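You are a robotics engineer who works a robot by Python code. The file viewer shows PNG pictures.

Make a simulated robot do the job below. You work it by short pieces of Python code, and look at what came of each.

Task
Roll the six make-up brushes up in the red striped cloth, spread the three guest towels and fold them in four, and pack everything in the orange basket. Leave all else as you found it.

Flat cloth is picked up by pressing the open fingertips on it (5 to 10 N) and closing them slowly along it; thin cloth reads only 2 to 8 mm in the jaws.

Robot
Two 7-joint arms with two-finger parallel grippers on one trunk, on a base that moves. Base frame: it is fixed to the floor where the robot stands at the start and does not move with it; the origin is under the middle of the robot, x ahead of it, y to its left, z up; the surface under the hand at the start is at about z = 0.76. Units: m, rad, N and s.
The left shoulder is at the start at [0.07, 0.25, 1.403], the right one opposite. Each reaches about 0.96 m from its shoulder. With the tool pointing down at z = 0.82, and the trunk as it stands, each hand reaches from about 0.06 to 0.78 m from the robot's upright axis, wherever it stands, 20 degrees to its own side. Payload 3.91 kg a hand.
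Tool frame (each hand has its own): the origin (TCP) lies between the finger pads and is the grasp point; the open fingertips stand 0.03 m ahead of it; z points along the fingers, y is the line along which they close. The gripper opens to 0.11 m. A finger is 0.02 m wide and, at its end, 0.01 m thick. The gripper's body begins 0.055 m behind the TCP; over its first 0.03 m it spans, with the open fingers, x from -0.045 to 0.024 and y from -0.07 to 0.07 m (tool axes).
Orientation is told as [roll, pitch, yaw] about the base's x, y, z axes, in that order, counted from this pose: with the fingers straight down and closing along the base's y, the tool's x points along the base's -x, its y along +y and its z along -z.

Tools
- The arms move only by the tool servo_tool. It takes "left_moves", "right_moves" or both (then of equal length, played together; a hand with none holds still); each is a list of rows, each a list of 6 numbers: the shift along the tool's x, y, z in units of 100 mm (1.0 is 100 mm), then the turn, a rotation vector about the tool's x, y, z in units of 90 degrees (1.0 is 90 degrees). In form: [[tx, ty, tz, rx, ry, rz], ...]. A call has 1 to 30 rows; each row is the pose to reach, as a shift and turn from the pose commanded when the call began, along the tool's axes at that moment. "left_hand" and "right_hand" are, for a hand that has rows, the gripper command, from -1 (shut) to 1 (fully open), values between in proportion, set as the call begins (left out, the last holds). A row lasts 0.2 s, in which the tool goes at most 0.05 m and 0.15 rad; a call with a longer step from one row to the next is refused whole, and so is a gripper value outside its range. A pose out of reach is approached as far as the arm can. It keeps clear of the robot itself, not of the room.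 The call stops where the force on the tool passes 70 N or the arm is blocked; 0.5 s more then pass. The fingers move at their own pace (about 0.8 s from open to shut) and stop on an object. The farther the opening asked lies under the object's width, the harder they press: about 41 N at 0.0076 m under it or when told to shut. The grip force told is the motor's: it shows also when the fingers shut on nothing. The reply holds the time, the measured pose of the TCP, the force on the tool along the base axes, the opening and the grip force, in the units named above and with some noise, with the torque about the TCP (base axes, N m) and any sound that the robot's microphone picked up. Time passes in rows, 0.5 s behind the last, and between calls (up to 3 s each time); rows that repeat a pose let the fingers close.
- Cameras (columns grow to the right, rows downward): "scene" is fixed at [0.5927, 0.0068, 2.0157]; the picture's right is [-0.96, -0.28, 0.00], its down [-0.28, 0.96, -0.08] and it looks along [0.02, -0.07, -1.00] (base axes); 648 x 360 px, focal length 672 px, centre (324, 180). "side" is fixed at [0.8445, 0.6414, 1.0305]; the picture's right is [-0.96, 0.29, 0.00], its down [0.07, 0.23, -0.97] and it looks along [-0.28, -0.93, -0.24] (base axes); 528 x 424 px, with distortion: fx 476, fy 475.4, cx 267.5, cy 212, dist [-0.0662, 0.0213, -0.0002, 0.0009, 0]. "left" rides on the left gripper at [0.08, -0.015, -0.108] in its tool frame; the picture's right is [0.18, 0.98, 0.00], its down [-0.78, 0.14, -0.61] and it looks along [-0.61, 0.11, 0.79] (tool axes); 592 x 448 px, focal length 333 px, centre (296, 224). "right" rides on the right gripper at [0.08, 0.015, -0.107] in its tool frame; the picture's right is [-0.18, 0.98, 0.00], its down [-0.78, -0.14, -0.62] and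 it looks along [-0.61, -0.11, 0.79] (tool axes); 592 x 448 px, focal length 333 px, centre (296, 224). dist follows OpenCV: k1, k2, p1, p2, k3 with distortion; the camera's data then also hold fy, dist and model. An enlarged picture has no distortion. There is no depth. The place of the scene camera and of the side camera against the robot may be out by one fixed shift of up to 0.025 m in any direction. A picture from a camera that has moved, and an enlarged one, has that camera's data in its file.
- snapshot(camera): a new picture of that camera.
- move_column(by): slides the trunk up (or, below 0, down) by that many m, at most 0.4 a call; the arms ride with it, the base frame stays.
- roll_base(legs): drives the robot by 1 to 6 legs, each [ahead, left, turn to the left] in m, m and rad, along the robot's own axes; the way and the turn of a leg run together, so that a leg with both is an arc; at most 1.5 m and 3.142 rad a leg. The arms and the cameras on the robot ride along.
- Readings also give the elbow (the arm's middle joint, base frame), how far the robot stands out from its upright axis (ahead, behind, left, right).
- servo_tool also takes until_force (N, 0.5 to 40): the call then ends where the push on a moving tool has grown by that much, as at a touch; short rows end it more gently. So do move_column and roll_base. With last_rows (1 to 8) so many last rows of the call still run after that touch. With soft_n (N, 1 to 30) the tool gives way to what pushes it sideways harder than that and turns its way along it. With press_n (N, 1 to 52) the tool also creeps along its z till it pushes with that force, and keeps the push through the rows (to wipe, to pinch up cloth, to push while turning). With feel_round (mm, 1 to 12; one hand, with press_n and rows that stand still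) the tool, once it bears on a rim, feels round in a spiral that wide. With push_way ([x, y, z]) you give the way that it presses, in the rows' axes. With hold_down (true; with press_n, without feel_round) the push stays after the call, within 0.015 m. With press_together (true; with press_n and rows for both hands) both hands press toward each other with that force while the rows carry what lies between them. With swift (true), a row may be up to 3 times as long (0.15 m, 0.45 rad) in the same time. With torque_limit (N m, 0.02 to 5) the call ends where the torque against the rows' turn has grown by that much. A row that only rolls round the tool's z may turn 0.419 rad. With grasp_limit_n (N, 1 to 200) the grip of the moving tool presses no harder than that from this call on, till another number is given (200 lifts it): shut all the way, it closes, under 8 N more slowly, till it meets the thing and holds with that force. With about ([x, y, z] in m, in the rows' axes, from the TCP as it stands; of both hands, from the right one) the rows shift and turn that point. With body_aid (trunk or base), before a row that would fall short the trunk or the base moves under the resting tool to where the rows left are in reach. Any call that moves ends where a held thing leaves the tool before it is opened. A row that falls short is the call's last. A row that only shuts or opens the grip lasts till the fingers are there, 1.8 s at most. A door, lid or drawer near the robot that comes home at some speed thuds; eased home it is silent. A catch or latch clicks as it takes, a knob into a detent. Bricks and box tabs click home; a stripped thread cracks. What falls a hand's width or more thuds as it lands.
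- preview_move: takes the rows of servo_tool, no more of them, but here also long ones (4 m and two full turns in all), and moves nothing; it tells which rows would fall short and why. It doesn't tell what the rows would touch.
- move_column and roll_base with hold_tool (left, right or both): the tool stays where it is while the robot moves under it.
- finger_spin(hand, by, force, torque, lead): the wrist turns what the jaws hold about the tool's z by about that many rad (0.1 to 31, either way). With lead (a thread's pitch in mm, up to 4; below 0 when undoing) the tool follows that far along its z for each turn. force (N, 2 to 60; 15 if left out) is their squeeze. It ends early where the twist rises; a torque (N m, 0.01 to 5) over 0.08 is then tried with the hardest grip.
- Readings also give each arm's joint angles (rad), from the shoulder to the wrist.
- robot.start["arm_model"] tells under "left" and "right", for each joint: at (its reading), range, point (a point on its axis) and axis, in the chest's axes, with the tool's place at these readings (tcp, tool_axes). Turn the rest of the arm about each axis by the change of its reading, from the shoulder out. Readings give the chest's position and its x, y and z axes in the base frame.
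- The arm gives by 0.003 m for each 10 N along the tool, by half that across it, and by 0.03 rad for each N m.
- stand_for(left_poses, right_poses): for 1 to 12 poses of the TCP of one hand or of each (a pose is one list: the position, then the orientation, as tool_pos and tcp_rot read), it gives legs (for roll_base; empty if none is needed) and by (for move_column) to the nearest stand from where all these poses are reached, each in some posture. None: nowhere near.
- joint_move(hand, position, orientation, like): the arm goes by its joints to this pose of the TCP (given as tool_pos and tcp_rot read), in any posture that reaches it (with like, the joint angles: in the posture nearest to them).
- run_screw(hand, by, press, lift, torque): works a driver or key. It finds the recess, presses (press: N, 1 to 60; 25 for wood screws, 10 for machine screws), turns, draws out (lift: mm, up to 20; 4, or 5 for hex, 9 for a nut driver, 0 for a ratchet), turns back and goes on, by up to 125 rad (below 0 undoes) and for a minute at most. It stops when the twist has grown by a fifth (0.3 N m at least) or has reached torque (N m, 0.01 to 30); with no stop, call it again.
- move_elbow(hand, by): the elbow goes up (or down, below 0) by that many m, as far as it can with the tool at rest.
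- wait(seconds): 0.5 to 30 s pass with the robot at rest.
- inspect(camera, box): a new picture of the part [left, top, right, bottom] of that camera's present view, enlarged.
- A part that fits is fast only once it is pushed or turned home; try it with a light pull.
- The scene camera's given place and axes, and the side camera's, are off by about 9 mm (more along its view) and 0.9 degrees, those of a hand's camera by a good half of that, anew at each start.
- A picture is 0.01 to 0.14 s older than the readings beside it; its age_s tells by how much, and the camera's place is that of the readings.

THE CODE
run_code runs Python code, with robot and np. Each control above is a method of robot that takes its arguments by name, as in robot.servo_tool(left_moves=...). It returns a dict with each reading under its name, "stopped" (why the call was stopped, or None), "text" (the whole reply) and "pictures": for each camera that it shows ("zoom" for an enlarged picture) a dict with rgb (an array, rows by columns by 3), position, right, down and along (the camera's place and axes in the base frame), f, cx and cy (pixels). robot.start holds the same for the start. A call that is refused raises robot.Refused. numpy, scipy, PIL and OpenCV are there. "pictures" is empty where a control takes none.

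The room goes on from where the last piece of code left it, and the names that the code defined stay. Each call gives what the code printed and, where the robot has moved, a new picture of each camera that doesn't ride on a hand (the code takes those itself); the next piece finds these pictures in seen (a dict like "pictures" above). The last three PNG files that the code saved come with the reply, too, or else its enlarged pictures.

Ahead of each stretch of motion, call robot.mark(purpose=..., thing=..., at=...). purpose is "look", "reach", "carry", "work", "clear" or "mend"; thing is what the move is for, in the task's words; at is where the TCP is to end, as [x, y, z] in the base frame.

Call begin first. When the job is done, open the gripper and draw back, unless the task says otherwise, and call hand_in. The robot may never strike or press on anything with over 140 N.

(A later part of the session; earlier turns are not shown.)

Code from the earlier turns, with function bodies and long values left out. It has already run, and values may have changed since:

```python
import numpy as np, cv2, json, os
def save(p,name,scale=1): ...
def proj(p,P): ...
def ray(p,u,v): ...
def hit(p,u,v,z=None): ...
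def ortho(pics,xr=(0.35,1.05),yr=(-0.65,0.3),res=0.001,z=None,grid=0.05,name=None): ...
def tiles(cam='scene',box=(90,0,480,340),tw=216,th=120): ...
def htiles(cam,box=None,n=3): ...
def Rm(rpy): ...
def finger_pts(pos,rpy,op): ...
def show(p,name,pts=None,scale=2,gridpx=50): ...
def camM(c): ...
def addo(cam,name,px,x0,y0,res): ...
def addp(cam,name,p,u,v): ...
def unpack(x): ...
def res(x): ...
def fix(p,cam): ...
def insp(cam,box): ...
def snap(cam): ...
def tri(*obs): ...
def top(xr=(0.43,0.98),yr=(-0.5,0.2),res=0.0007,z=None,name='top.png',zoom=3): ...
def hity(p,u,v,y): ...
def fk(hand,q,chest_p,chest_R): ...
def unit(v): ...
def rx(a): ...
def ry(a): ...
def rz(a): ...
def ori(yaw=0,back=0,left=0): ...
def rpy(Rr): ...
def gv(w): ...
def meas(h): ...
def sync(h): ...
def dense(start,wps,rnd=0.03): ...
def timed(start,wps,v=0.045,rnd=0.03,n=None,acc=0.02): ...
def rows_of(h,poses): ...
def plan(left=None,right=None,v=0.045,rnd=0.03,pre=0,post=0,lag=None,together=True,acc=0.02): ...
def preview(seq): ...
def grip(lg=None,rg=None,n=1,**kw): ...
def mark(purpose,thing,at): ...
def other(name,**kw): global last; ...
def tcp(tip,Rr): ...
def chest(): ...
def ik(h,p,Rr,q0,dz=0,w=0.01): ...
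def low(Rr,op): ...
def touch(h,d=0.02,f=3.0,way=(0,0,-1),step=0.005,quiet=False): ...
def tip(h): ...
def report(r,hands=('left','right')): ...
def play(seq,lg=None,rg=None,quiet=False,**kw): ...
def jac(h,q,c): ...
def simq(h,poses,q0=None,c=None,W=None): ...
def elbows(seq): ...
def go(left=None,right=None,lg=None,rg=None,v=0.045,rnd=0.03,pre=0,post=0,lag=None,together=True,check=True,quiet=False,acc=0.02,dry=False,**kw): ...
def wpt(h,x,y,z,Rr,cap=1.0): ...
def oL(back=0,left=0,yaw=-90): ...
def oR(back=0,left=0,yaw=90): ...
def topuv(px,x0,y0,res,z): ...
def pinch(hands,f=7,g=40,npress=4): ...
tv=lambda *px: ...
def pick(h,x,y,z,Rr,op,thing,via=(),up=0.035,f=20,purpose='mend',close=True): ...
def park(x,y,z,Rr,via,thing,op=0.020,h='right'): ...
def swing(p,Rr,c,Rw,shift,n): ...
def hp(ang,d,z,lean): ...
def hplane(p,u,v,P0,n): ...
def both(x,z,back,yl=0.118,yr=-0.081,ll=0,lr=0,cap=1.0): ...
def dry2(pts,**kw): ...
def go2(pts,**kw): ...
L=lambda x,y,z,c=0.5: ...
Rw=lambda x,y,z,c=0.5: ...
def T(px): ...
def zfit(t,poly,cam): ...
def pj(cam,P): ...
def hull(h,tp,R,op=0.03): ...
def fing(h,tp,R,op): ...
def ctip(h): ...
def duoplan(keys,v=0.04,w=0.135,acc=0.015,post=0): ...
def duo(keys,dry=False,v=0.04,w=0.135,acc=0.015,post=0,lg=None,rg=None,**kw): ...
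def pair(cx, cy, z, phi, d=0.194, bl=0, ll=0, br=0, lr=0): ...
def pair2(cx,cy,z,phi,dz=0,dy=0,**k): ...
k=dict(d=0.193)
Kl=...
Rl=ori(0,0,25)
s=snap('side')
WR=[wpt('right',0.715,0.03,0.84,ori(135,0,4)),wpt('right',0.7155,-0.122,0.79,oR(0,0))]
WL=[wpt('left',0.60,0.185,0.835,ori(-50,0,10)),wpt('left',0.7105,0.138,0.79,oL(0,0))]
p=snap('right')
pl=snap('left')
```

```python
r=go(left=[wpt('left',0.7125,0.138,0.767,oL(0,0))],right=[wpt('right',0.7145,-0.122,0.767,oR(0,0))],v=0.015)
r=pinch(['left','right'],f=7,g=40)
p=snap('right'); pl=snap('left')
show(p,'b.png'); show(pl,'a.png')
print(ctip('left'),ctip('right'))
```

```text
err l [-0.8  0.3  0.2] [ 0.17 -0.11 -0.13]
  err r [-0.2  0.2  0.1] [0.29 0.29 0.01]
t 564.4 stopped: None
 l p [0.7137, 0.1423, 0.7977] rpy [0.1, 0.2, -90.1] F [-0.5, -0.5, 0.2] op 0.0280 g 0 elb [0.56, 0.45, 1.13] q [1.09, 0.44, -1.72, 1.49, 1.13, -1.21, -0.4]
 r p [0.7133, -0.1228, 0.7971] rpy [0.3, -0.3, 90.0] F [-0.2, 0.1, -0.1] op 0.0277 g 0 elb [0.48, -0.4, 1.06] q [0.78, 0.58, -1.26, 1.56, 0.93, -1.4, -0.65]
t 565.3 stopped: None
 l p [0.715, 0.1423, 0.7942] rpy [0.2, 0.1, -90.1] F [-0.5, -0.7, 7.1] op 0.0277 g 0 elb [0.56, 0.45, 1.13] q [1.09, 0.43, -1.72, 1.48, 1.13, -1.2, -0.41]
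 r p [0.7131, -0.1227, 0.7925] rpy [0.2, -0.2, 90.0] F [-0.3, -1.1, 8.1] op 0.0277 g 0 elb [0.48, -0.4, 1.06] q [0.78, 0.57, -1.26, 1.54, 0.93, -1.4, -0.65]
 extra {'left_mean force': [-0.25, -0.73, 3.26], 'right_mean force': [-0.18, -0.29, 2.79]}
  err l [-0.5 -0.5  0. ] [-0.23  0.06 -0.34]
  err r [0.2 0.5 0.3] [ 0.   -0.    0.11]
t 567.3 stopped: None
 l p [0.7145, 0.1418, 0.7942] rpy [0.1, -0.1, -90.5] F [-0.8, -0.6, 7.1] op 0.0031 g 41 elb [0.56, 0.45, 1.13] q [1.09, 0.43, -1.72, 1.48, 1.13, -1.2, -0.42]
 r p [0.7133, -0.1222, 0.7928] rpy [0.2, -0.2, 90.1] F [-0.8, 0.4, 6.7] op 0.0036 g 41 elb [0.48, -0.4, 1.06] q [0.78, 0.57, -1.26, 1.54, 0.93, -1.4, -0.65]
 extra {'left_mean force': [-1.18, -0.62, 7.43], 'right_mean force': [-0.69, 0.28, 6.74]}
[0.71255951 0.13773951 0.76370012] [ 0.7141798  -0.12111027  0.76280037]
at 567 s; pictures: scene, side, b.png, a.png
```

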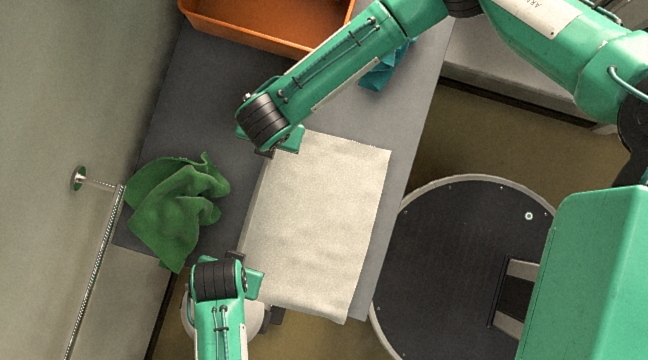

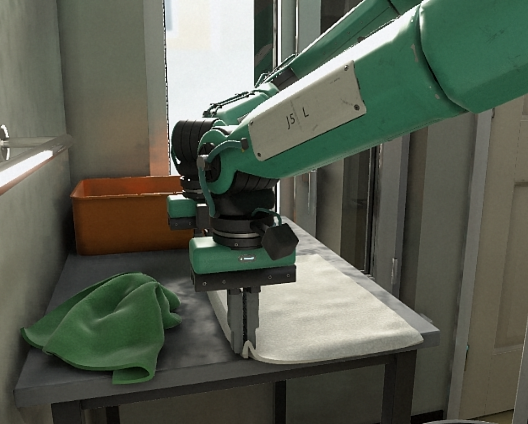

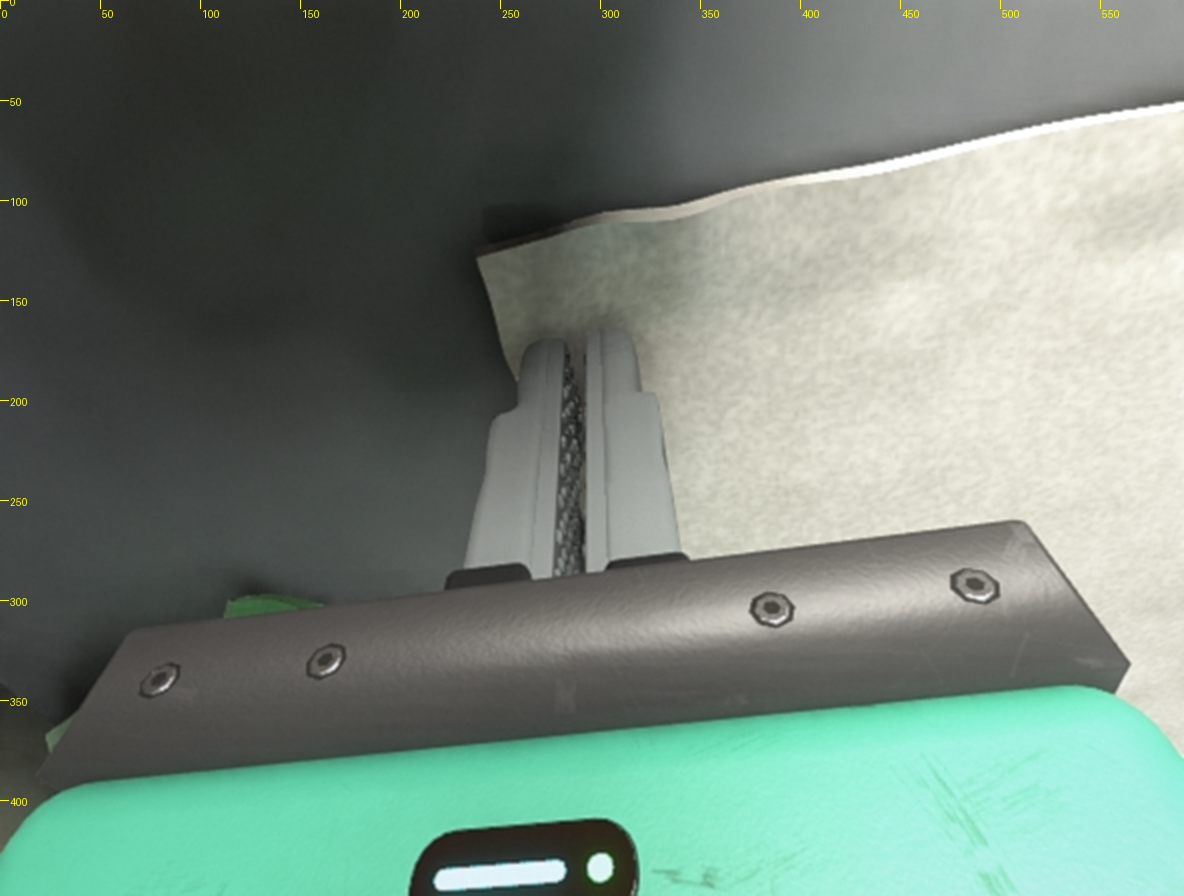

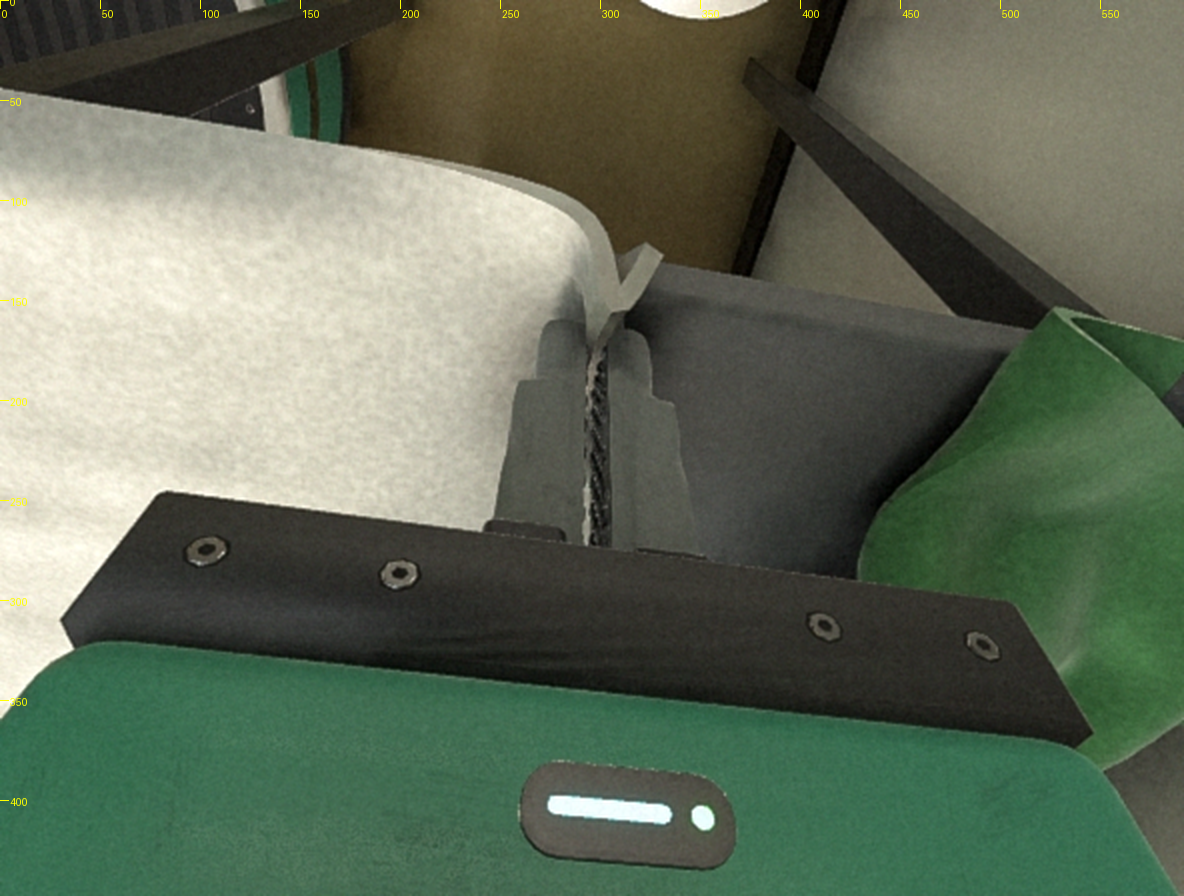

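```python
def bk(x,z,back,yl,yr,dx=0): return ((x+dx/2,yl,z),oL(back,0),(x-dx/2,yr,z),oR(back,0))
mark('work','grey guest towel',[0.51,-0.122,0.805])
Kf=[bk(0.703,0.79,0,0.1378,-0.1212),bk(0.665,0.828,6,0.1378,-0.1212),bk(0.61,0.84,16,0.1378,-0.1212)]
r=duo(Kf,v=0.03)
s=snap('side'); show(s,'c.png',scale=2)
p=snap('right'); show(p,'b.png')
top((0.43,0.85),(-0.26,0.26),0.0005,0.764,name='top.png',zoom=3)
```

```text
err l [ 0.6 -0.9 -2.3] [0.11 0.19 0.1 ]
  err r [-0.7  0.2 -3. ] [0.23 0.19 0.13]
t 569.0 stopped: None
 l p [0.6043, 0.1409, 0.867] rpy [15.8, 0.1, -89.9] F [-0.8, -2.4, 0.2] op 0.0031 g 41 elb [0.54, 0.5, 1.14] q [1.1, 0.57, -1.79, 2.05, 0.7, -1.37, 0.08]
 r p [0.6, -0.122, 0.8658] rpy [-15.8, -0.2, 90.1] F [-0.1, 1.9, -1.1] op 0.0031 g 41 elb [0.42, -0.47, 1.07] q [0.66, 0.78, -1.3, 2.13, 0.57, -1.46, -0.29]
at 569 s; pictures: scene, side, c.png, b.png, top.png
```

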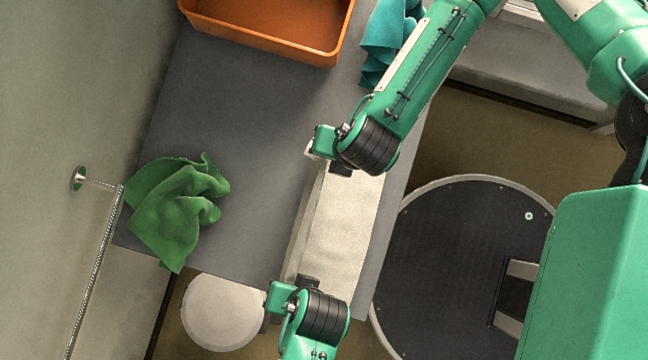

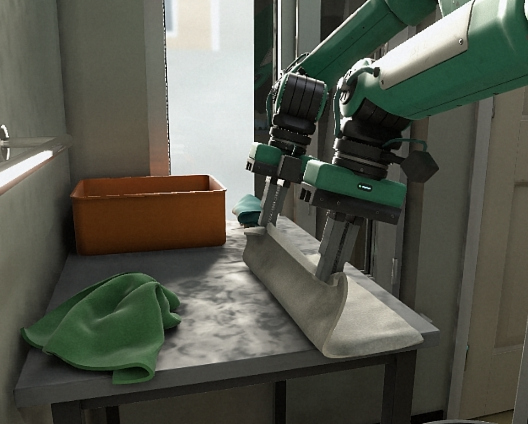

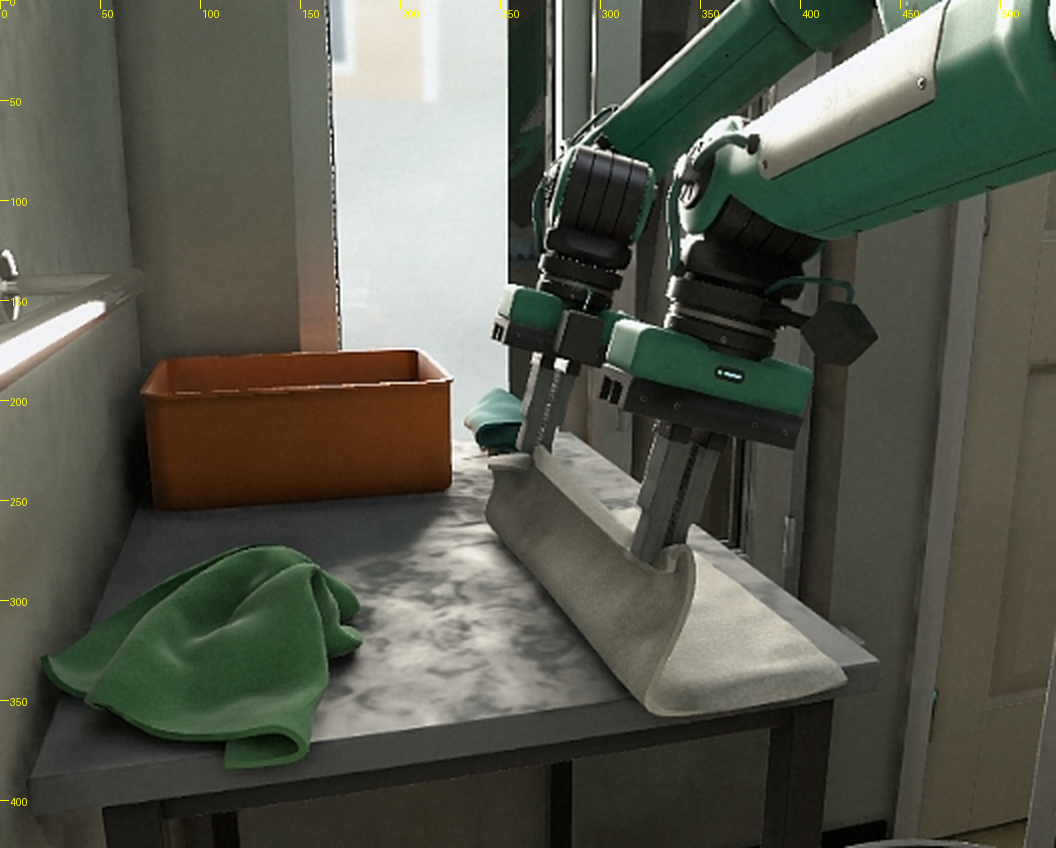

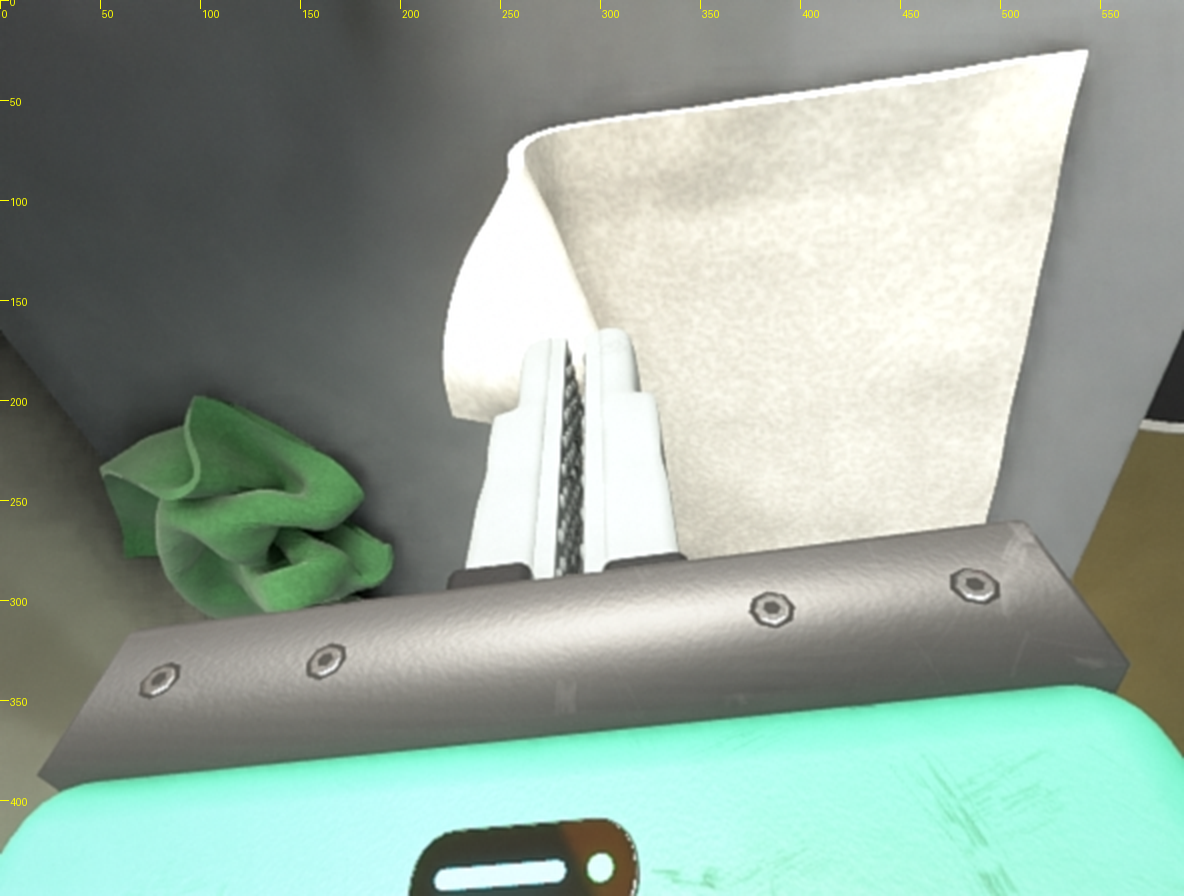

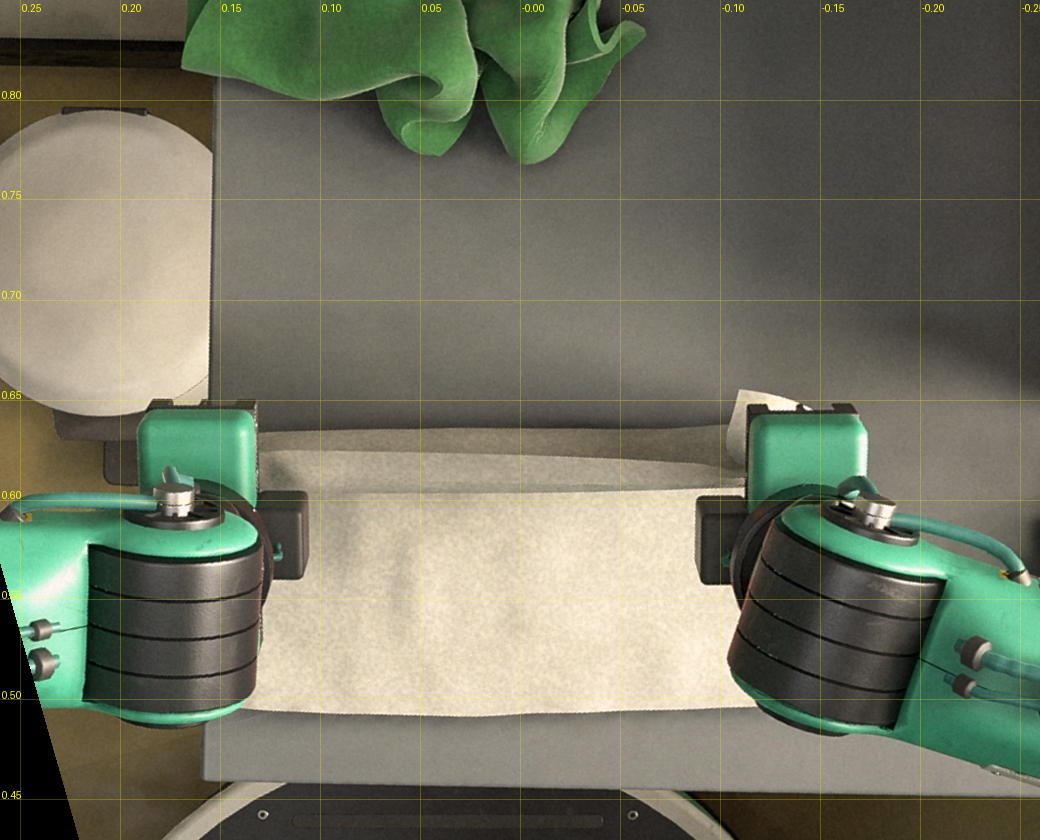

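```python
Kf=[bk(0.56,0.822,26,0.1375,-0.1205),bk(0.53,0.795,34,0.1372,-0.120,dx=-0.002),bk(0.521,0.777,38,0.137,-0.120,dx=-0.002)]
duo(Kf,v=0.025,dry=True)
r=duo(Kf,v=0.025)
s=insp('side',[250,220,450,380]); show(s,'c.png',scale=2)
p=snap('right'); show(p,'b.png')
top((0.43,0.70),(-0.22,0.22),0.0004,0.768,name='top.png',zoom=3)
```

```text
6 every row is in reach dist 0.257 0.258
left {'ymin': np.float64(0.479), 'ymax': np.float64(0.501), 'zmin': np.float64(1.058), 'end': array([0.49, 0.48, 1.06]), 'q': array([ 0.85,  0.51, -2.05,  2.11, -0.06, -1.57,  0.41]), 'margin': array([1.89, 0.91, 0.52, 0.35, 2.24, 0.44, 2.59])}
right {'ymin': np.float64(-0.482), 'ymax': np.float64(-0.472), 'zmin': np.float64(1.034), 'end': array([ 0.33, -0.48,  1.03]), 'q': array([ 0.36,  0.82, -1.51,  2.18, -0.26, -1.36,  0.02]), 'margin': array([1.51, 1.2 , 1.05, 0.28, 2.37, 0.56, 2.74])}
  err l [-0.6  1.1 -0.3] [0.29 0.41 0.28]
  err r [ 0.1  0.6 -0.2] [-0.    0.01  0.13]
t 571.5 stopped: None
 l p [0.5029, 0.1421, 0.8008] rpy [37.6, 0.3, -89.7] F [-0.8, -2.4, 0.3] op 0.0031 g 41 elb [0.49, 0.48, 1.06] q [0.84, 0.51, -2.05, 2.11, -0.05, -1.58, 0.42]
 r p [0.5026, -0.1204, 0.8004] rpy [-38.0, 0.0, 90.1] F [0.0, 1.5, -1.1] op 0.0031 g 41 elb [0.34, -0.48, 1.03] q [0.37, 0.82, -1.52, 2.18, -0.27, -1.36, 0.02]
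at 572 s; pictures: scene, side, c.png, b.png, top.png
```

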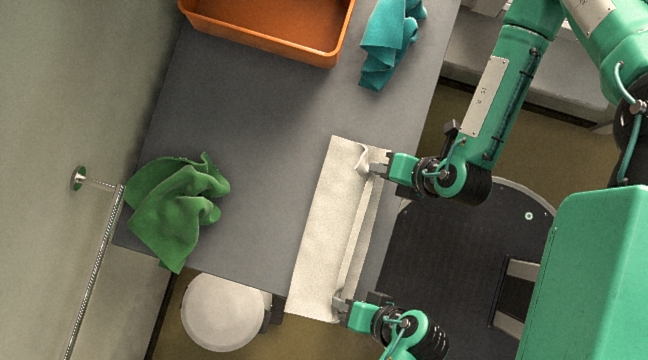

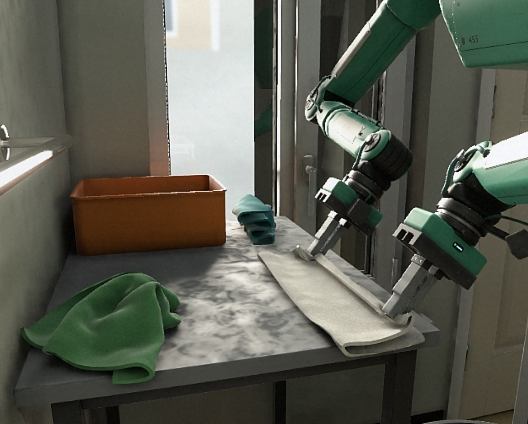

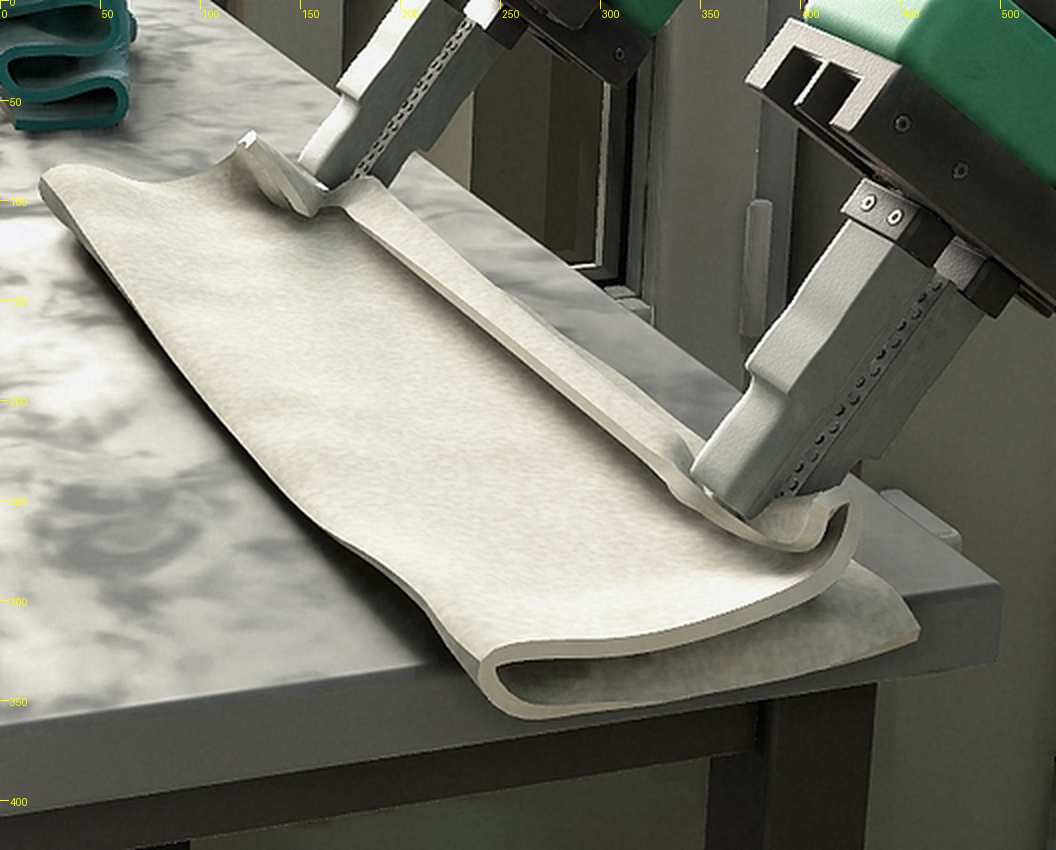

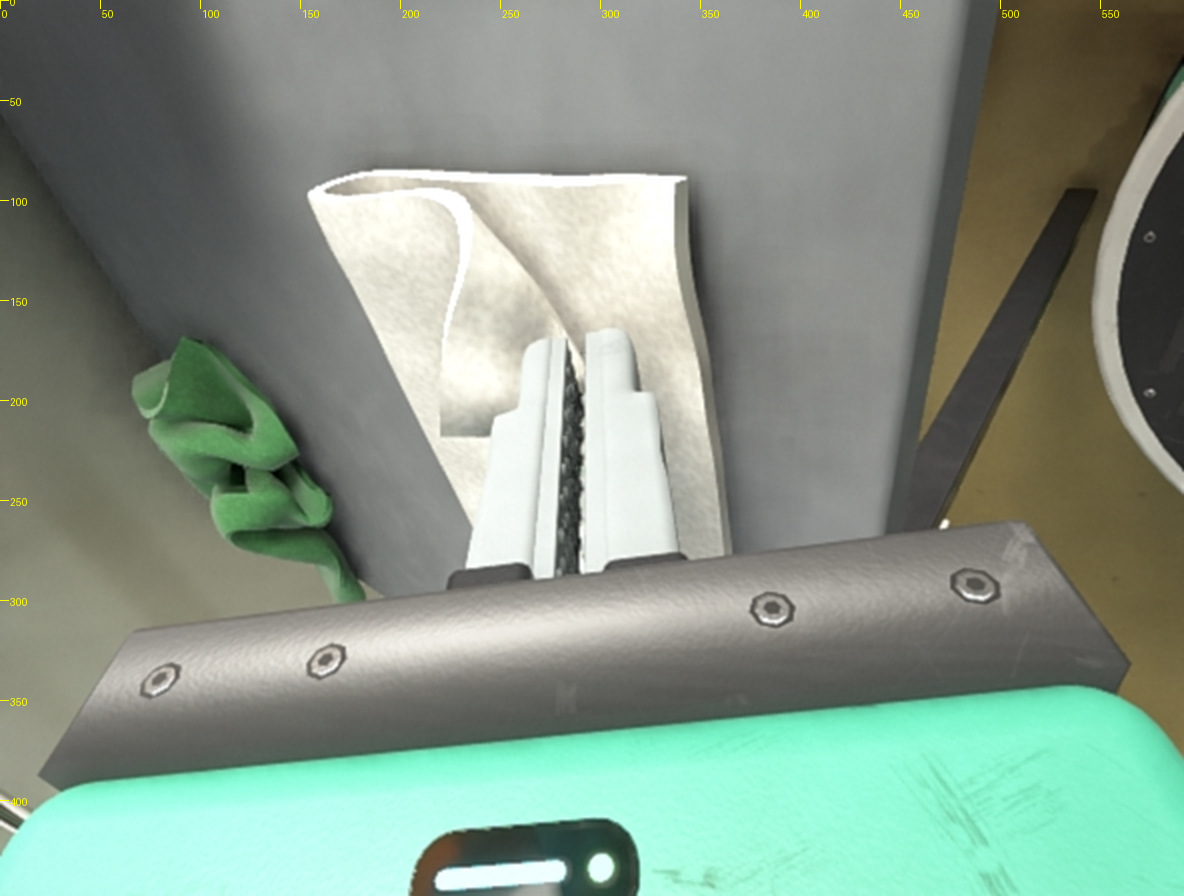

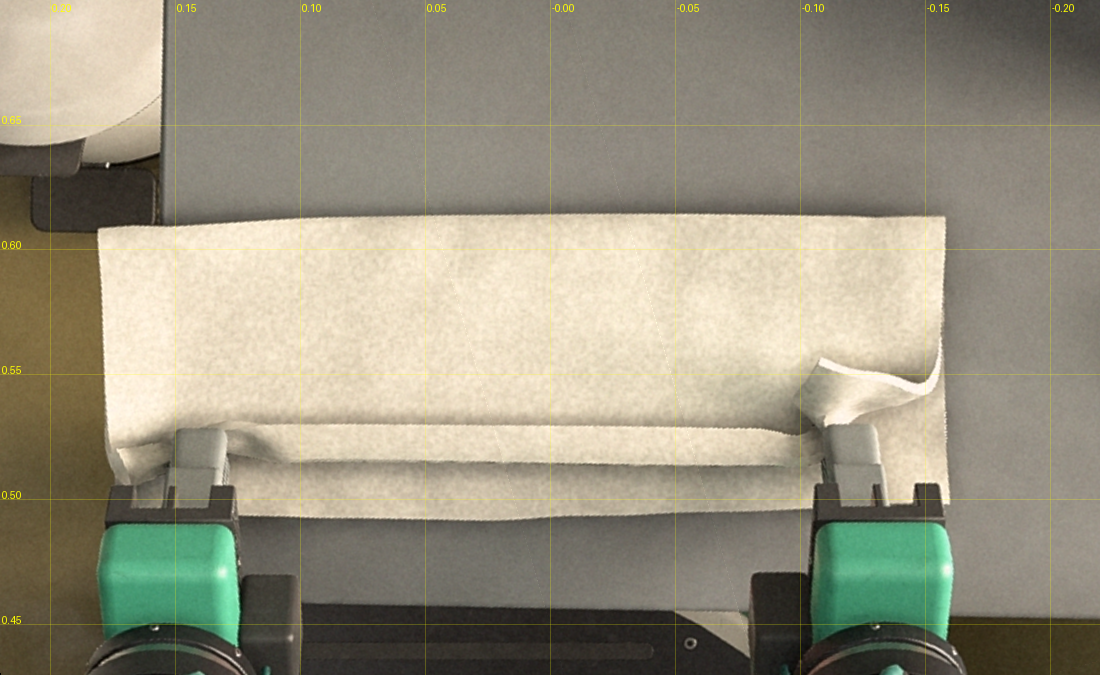

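```python
mark('clear','grey guest towel',[0.47,-0.13,0.83])
r=duo([bk(0.517,0.778,38,0.137,-0.120,dx=-0.002)],v=0.01,lg=0.016,rg=0.016,post=1)
s=insp('side',[250,220,450,380]); show(s,'a.png',scale=2)
p=snap('right'); show(p,'b.png')
top((0.43,0.70),(-0.22,0.22),0.0004,0.768,name='top.png',zoom=3)
```

```text
err l [-0.1 -0.1  0.2] [0.52 0.01 0.33]
  err r [ 0.3 -1.1  0.3] [-0.    0.13  0.07]
t 572.3 stopped: None
 l p [0.4994, 0.1409, 0.8023] rpy [38.0, 0.5, -89.7] F [-0.8, -0.4, 0.2] op 0.0162 g 0 elb [0.49, 0.48, 1.05] q [0.84, 0.5, -2.05, 2.12, -0.06, -1.6, 0.42]
 r p [0.4988, -0.1221, 0.8019] rpy [-37.9, 0.0, 90.1] F [-0.2, -0.1, -1.1] op 0.0160 g 0 elb [0.33, -0.48, 1.04] q [0.36, 0.82, -1.52, 2.19, -0.27, -1.37, 0.02]
at 572 s; pictures: scene, side, a.png, b.png, top.png
```

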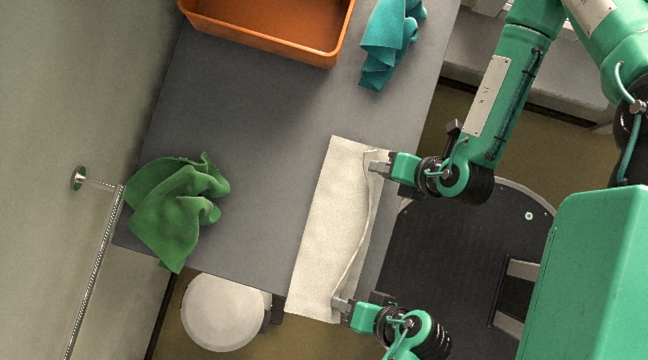

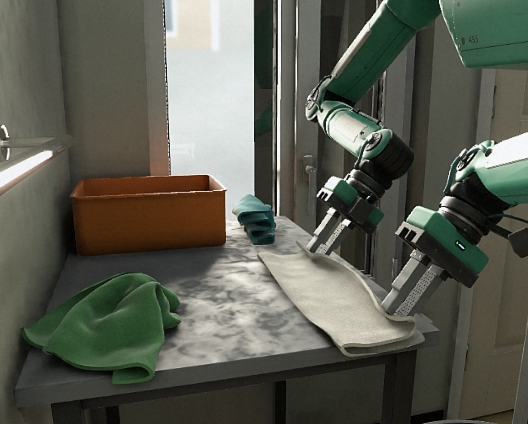

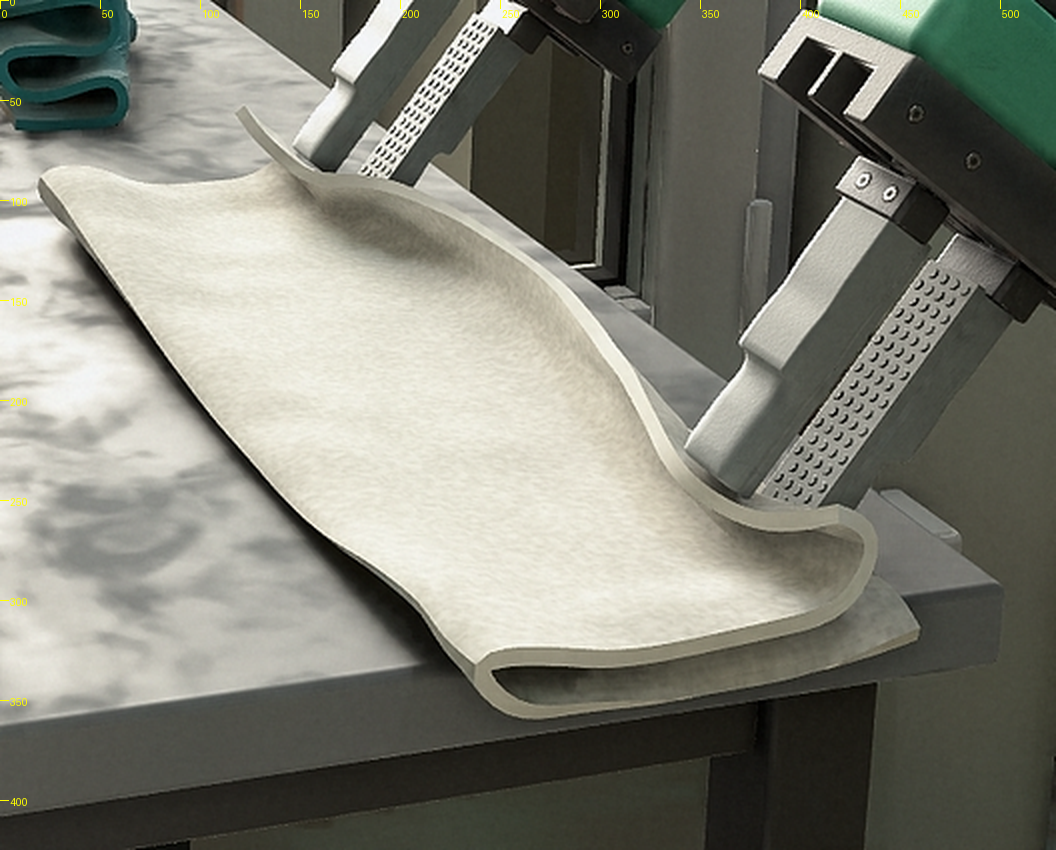

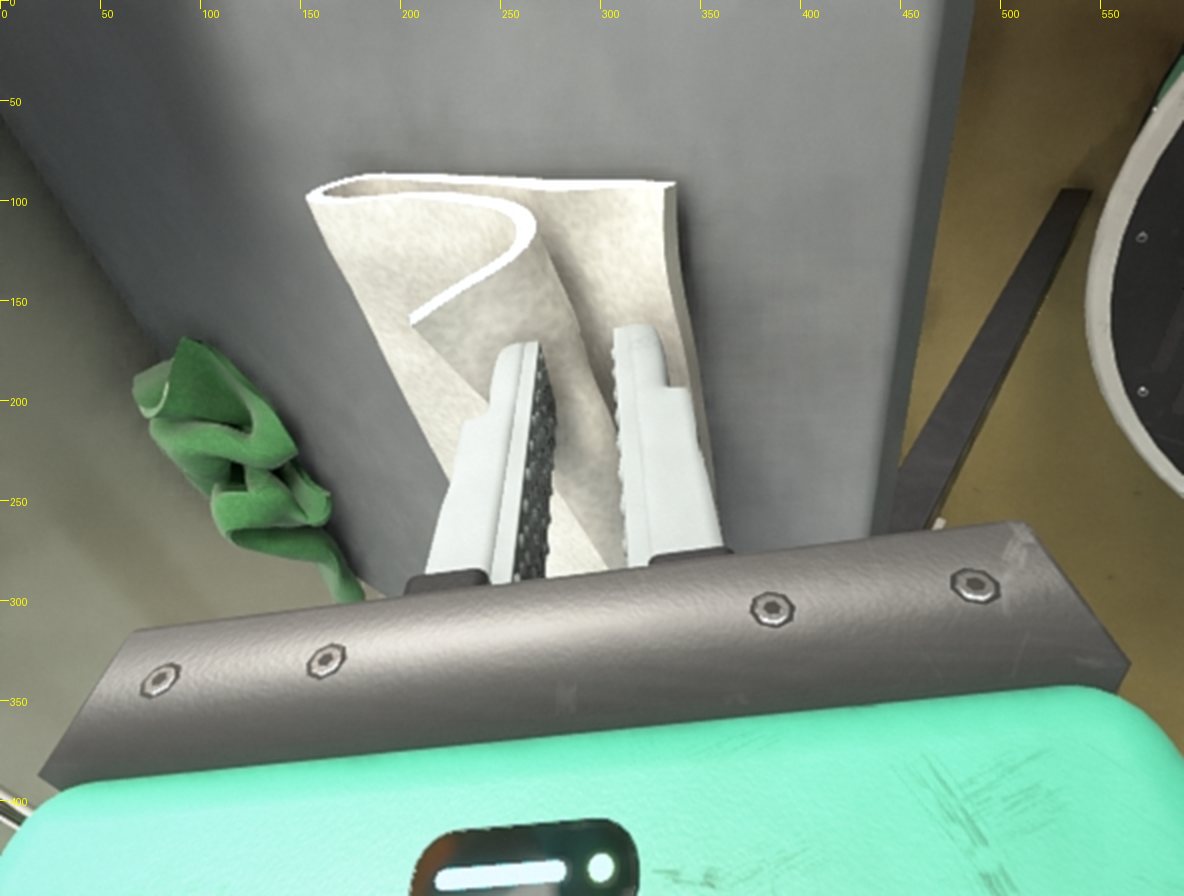

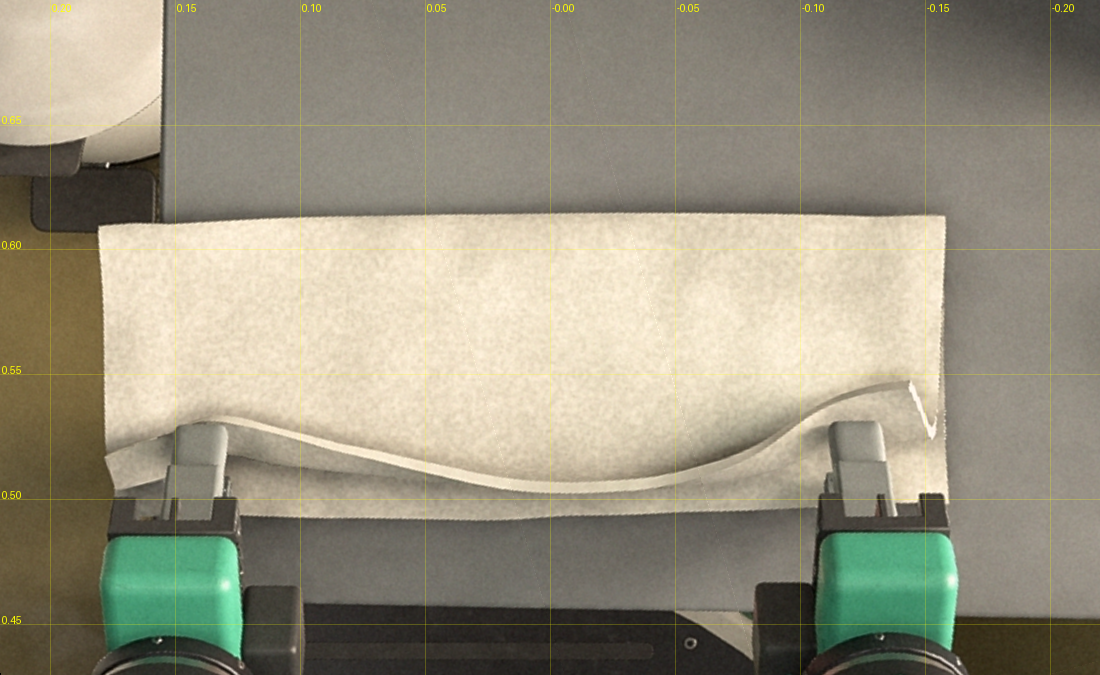

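```python
RF=ori(0,0,72)
WL=[wpt('left',0.485,0.145,0.80,oL(38,3)),wpt('left',0.50,0.225,0.82,ori(-45,18,42)),wpt('left',0.553,0.215,0.782,RF)]
WR=[wpt('right',0.485,-0.122,0.802,oR(36,2)),wpt('right',0.56,-0.15,0.87,ori(65,22,10)),wpt('right',0.75,-0.29,0.925,ori(10,5,16))]
go(left=WL,right=WR,dry=True)
go(left=WL+[wpt('left',0.553,0.161,0.765,RF)],dry=True)
```

```text
20 every row is in reach {'left': {'ymin': np.float64(0.485), 'ymax': np.float64(0.659), 'zmin': np.float64(1.058), 'end': array([0.5 , 0.57, 1.19]), 'q': array([ 1.23,  0.77, -2.52,  1.58,  0.65,  0.83,  1.71]), 'margin': array([1.69, 0.93, 0.04, 0.22, 2.21, 0.41, 1.29])}, 'right': {'ymin': np.float64(-0.481), 'ymax': np.float64(-0.45), 'zmin': np.float64(1.035), 'end': array([ 0.44, -0.45,  1.07]), 'q': array([ 0.69,  0.71, -0.76,  1.74,  0.68, -1.88,  0.43]), 'margin': array([1.51, 1.11, 1.03, 0.19, 2.19, 0.13, 2.57])}}
21 every row is in reach {'left': {'ymin': np.float64(0.485), 'ymax': np.float64(0.659), 'zmin': np.float64(1.058), 'end': array([0.51, 0.54, 1.16]), 'q': array([ 1.16,  0.68, -2.45,  1.56,  0.72,  0.75,  1.67]), 'margin': array([1.69, 0.93, 0.06, 0.22, 2.15, 0.41, 1.32])}}
at 572 s; pictures: scene, side
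```

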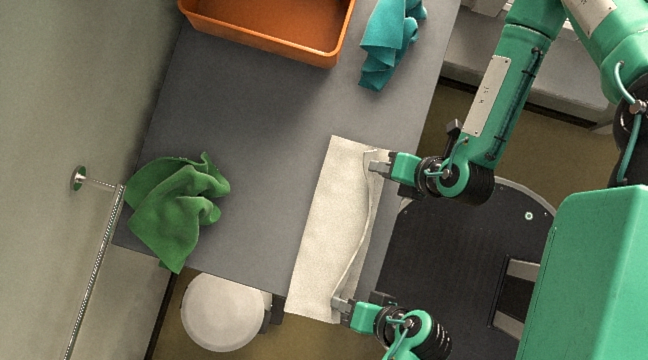

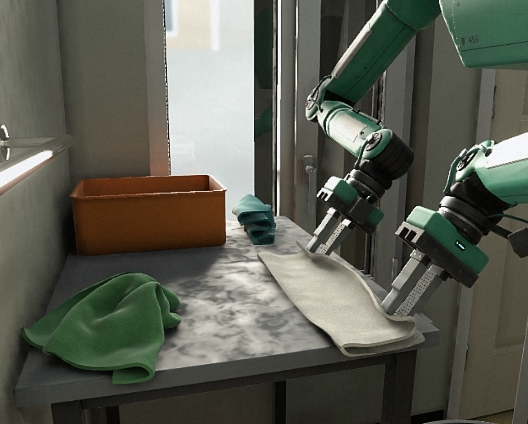

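```python
def fold2(x,y0,y1,lean0=65):
    c=(y0+y1)/2; Rr=(y0-y1)/2
    W=[]
    for a,l,k in [(25,lean0-10,0.9),(55,lean0-24,0.88),(90,22,0.85),(125,6,0.82),(155,-6,0.8)]:
        W.append(wpt('left',x,c+Rr*np.cos(np.radians(a)),0.772+k*Rr*np.sin(np.radians(a)),ori(0,0,l)))
    W.append(wpt('left',x,y1,0.787,ori(0,0,-14)))
    return W
RF=ori(0,0,65)
WL=[wpt('left',0.485,0.145,0.80,oL(38,3)),wpt('left',0.50,0.222,0.82,ori(-45,18,38)),wpt('left',0.553,0.21,0.788,RF)]
go(left=WL+[wpt('left',0.553,0.161,0.765,RF)]+fold2(0.553,0.161,-0.135),dry=True)
```

```text
30 every row is in reach {'left': {'ymin': np.float64(0.133), 'ymax': np.float64(0.656), 'zmin': np.float64(1.058), 'end': array([0.58, 0.13, 1.19]), 'q': array([ 1.29, -0.39, -2.16,  1.21,  1.51, -1.28,  1.69]), 'margin': array([ 1.48,  0.01, -0.08,  0.22,  1.35,  0.41,  1.13])}}
at 572 s; pictures: scene, side
```

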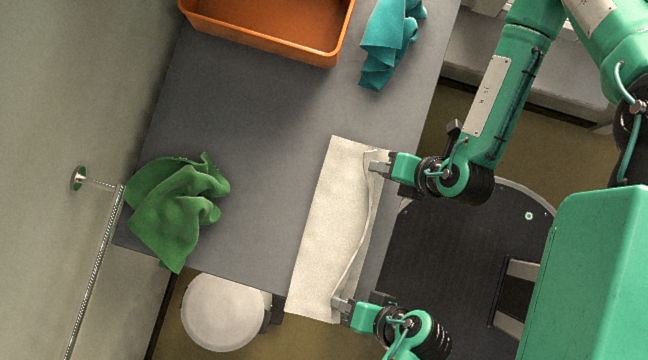

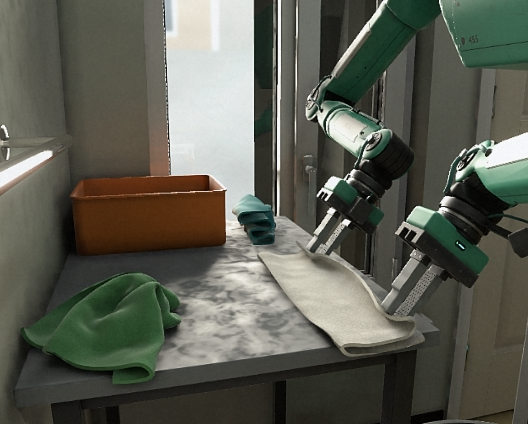

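```python
mark('reach','grey guest towel',[0.553,0.188,0.778])
r=go(left=WL,right=WR,rnd=0.02)
s=insp('side',[250,220,450,380]); show(s,'a.png',scale=2)
pl=snap('left'); show(pl,'b.png')
top((0.43,0.70),(-0.22,0.22),0.0004,0.768,name='top.png',zoom=3)
```

```text
err l [-0.9 -0.1  0.5] [0.08 0.   0.29]
  err r [-0.2  0.4  0.5] [-0.15 -0.05 -0.17]
t 577.4 stopped: None
 l p [0.5541, 0.2411, 0.8017] rpy [-64.9, 0.0, 0.3] F [-0.1, -1.1, 0.4] op 0.0162 g 0 elb [0.5, 0.58, 1.21] q [1.3, 0.81, -2.52, 1.7, 0.62, 0.62, 1.74]
 r p [0.7462, -0.2824, 0.9542] rpy [-16.8, -2.0, 10.8] F [0.1, -0.1, -0.6] op 0.0160 g 0 elb [0.44, -0.45, 1.07] q [0.67, 0.71, -0.74, 1.76, 0.66, -1.9, 0.43]
at 577 s; pictures: scene, side, a.png, b.png, top.png
```

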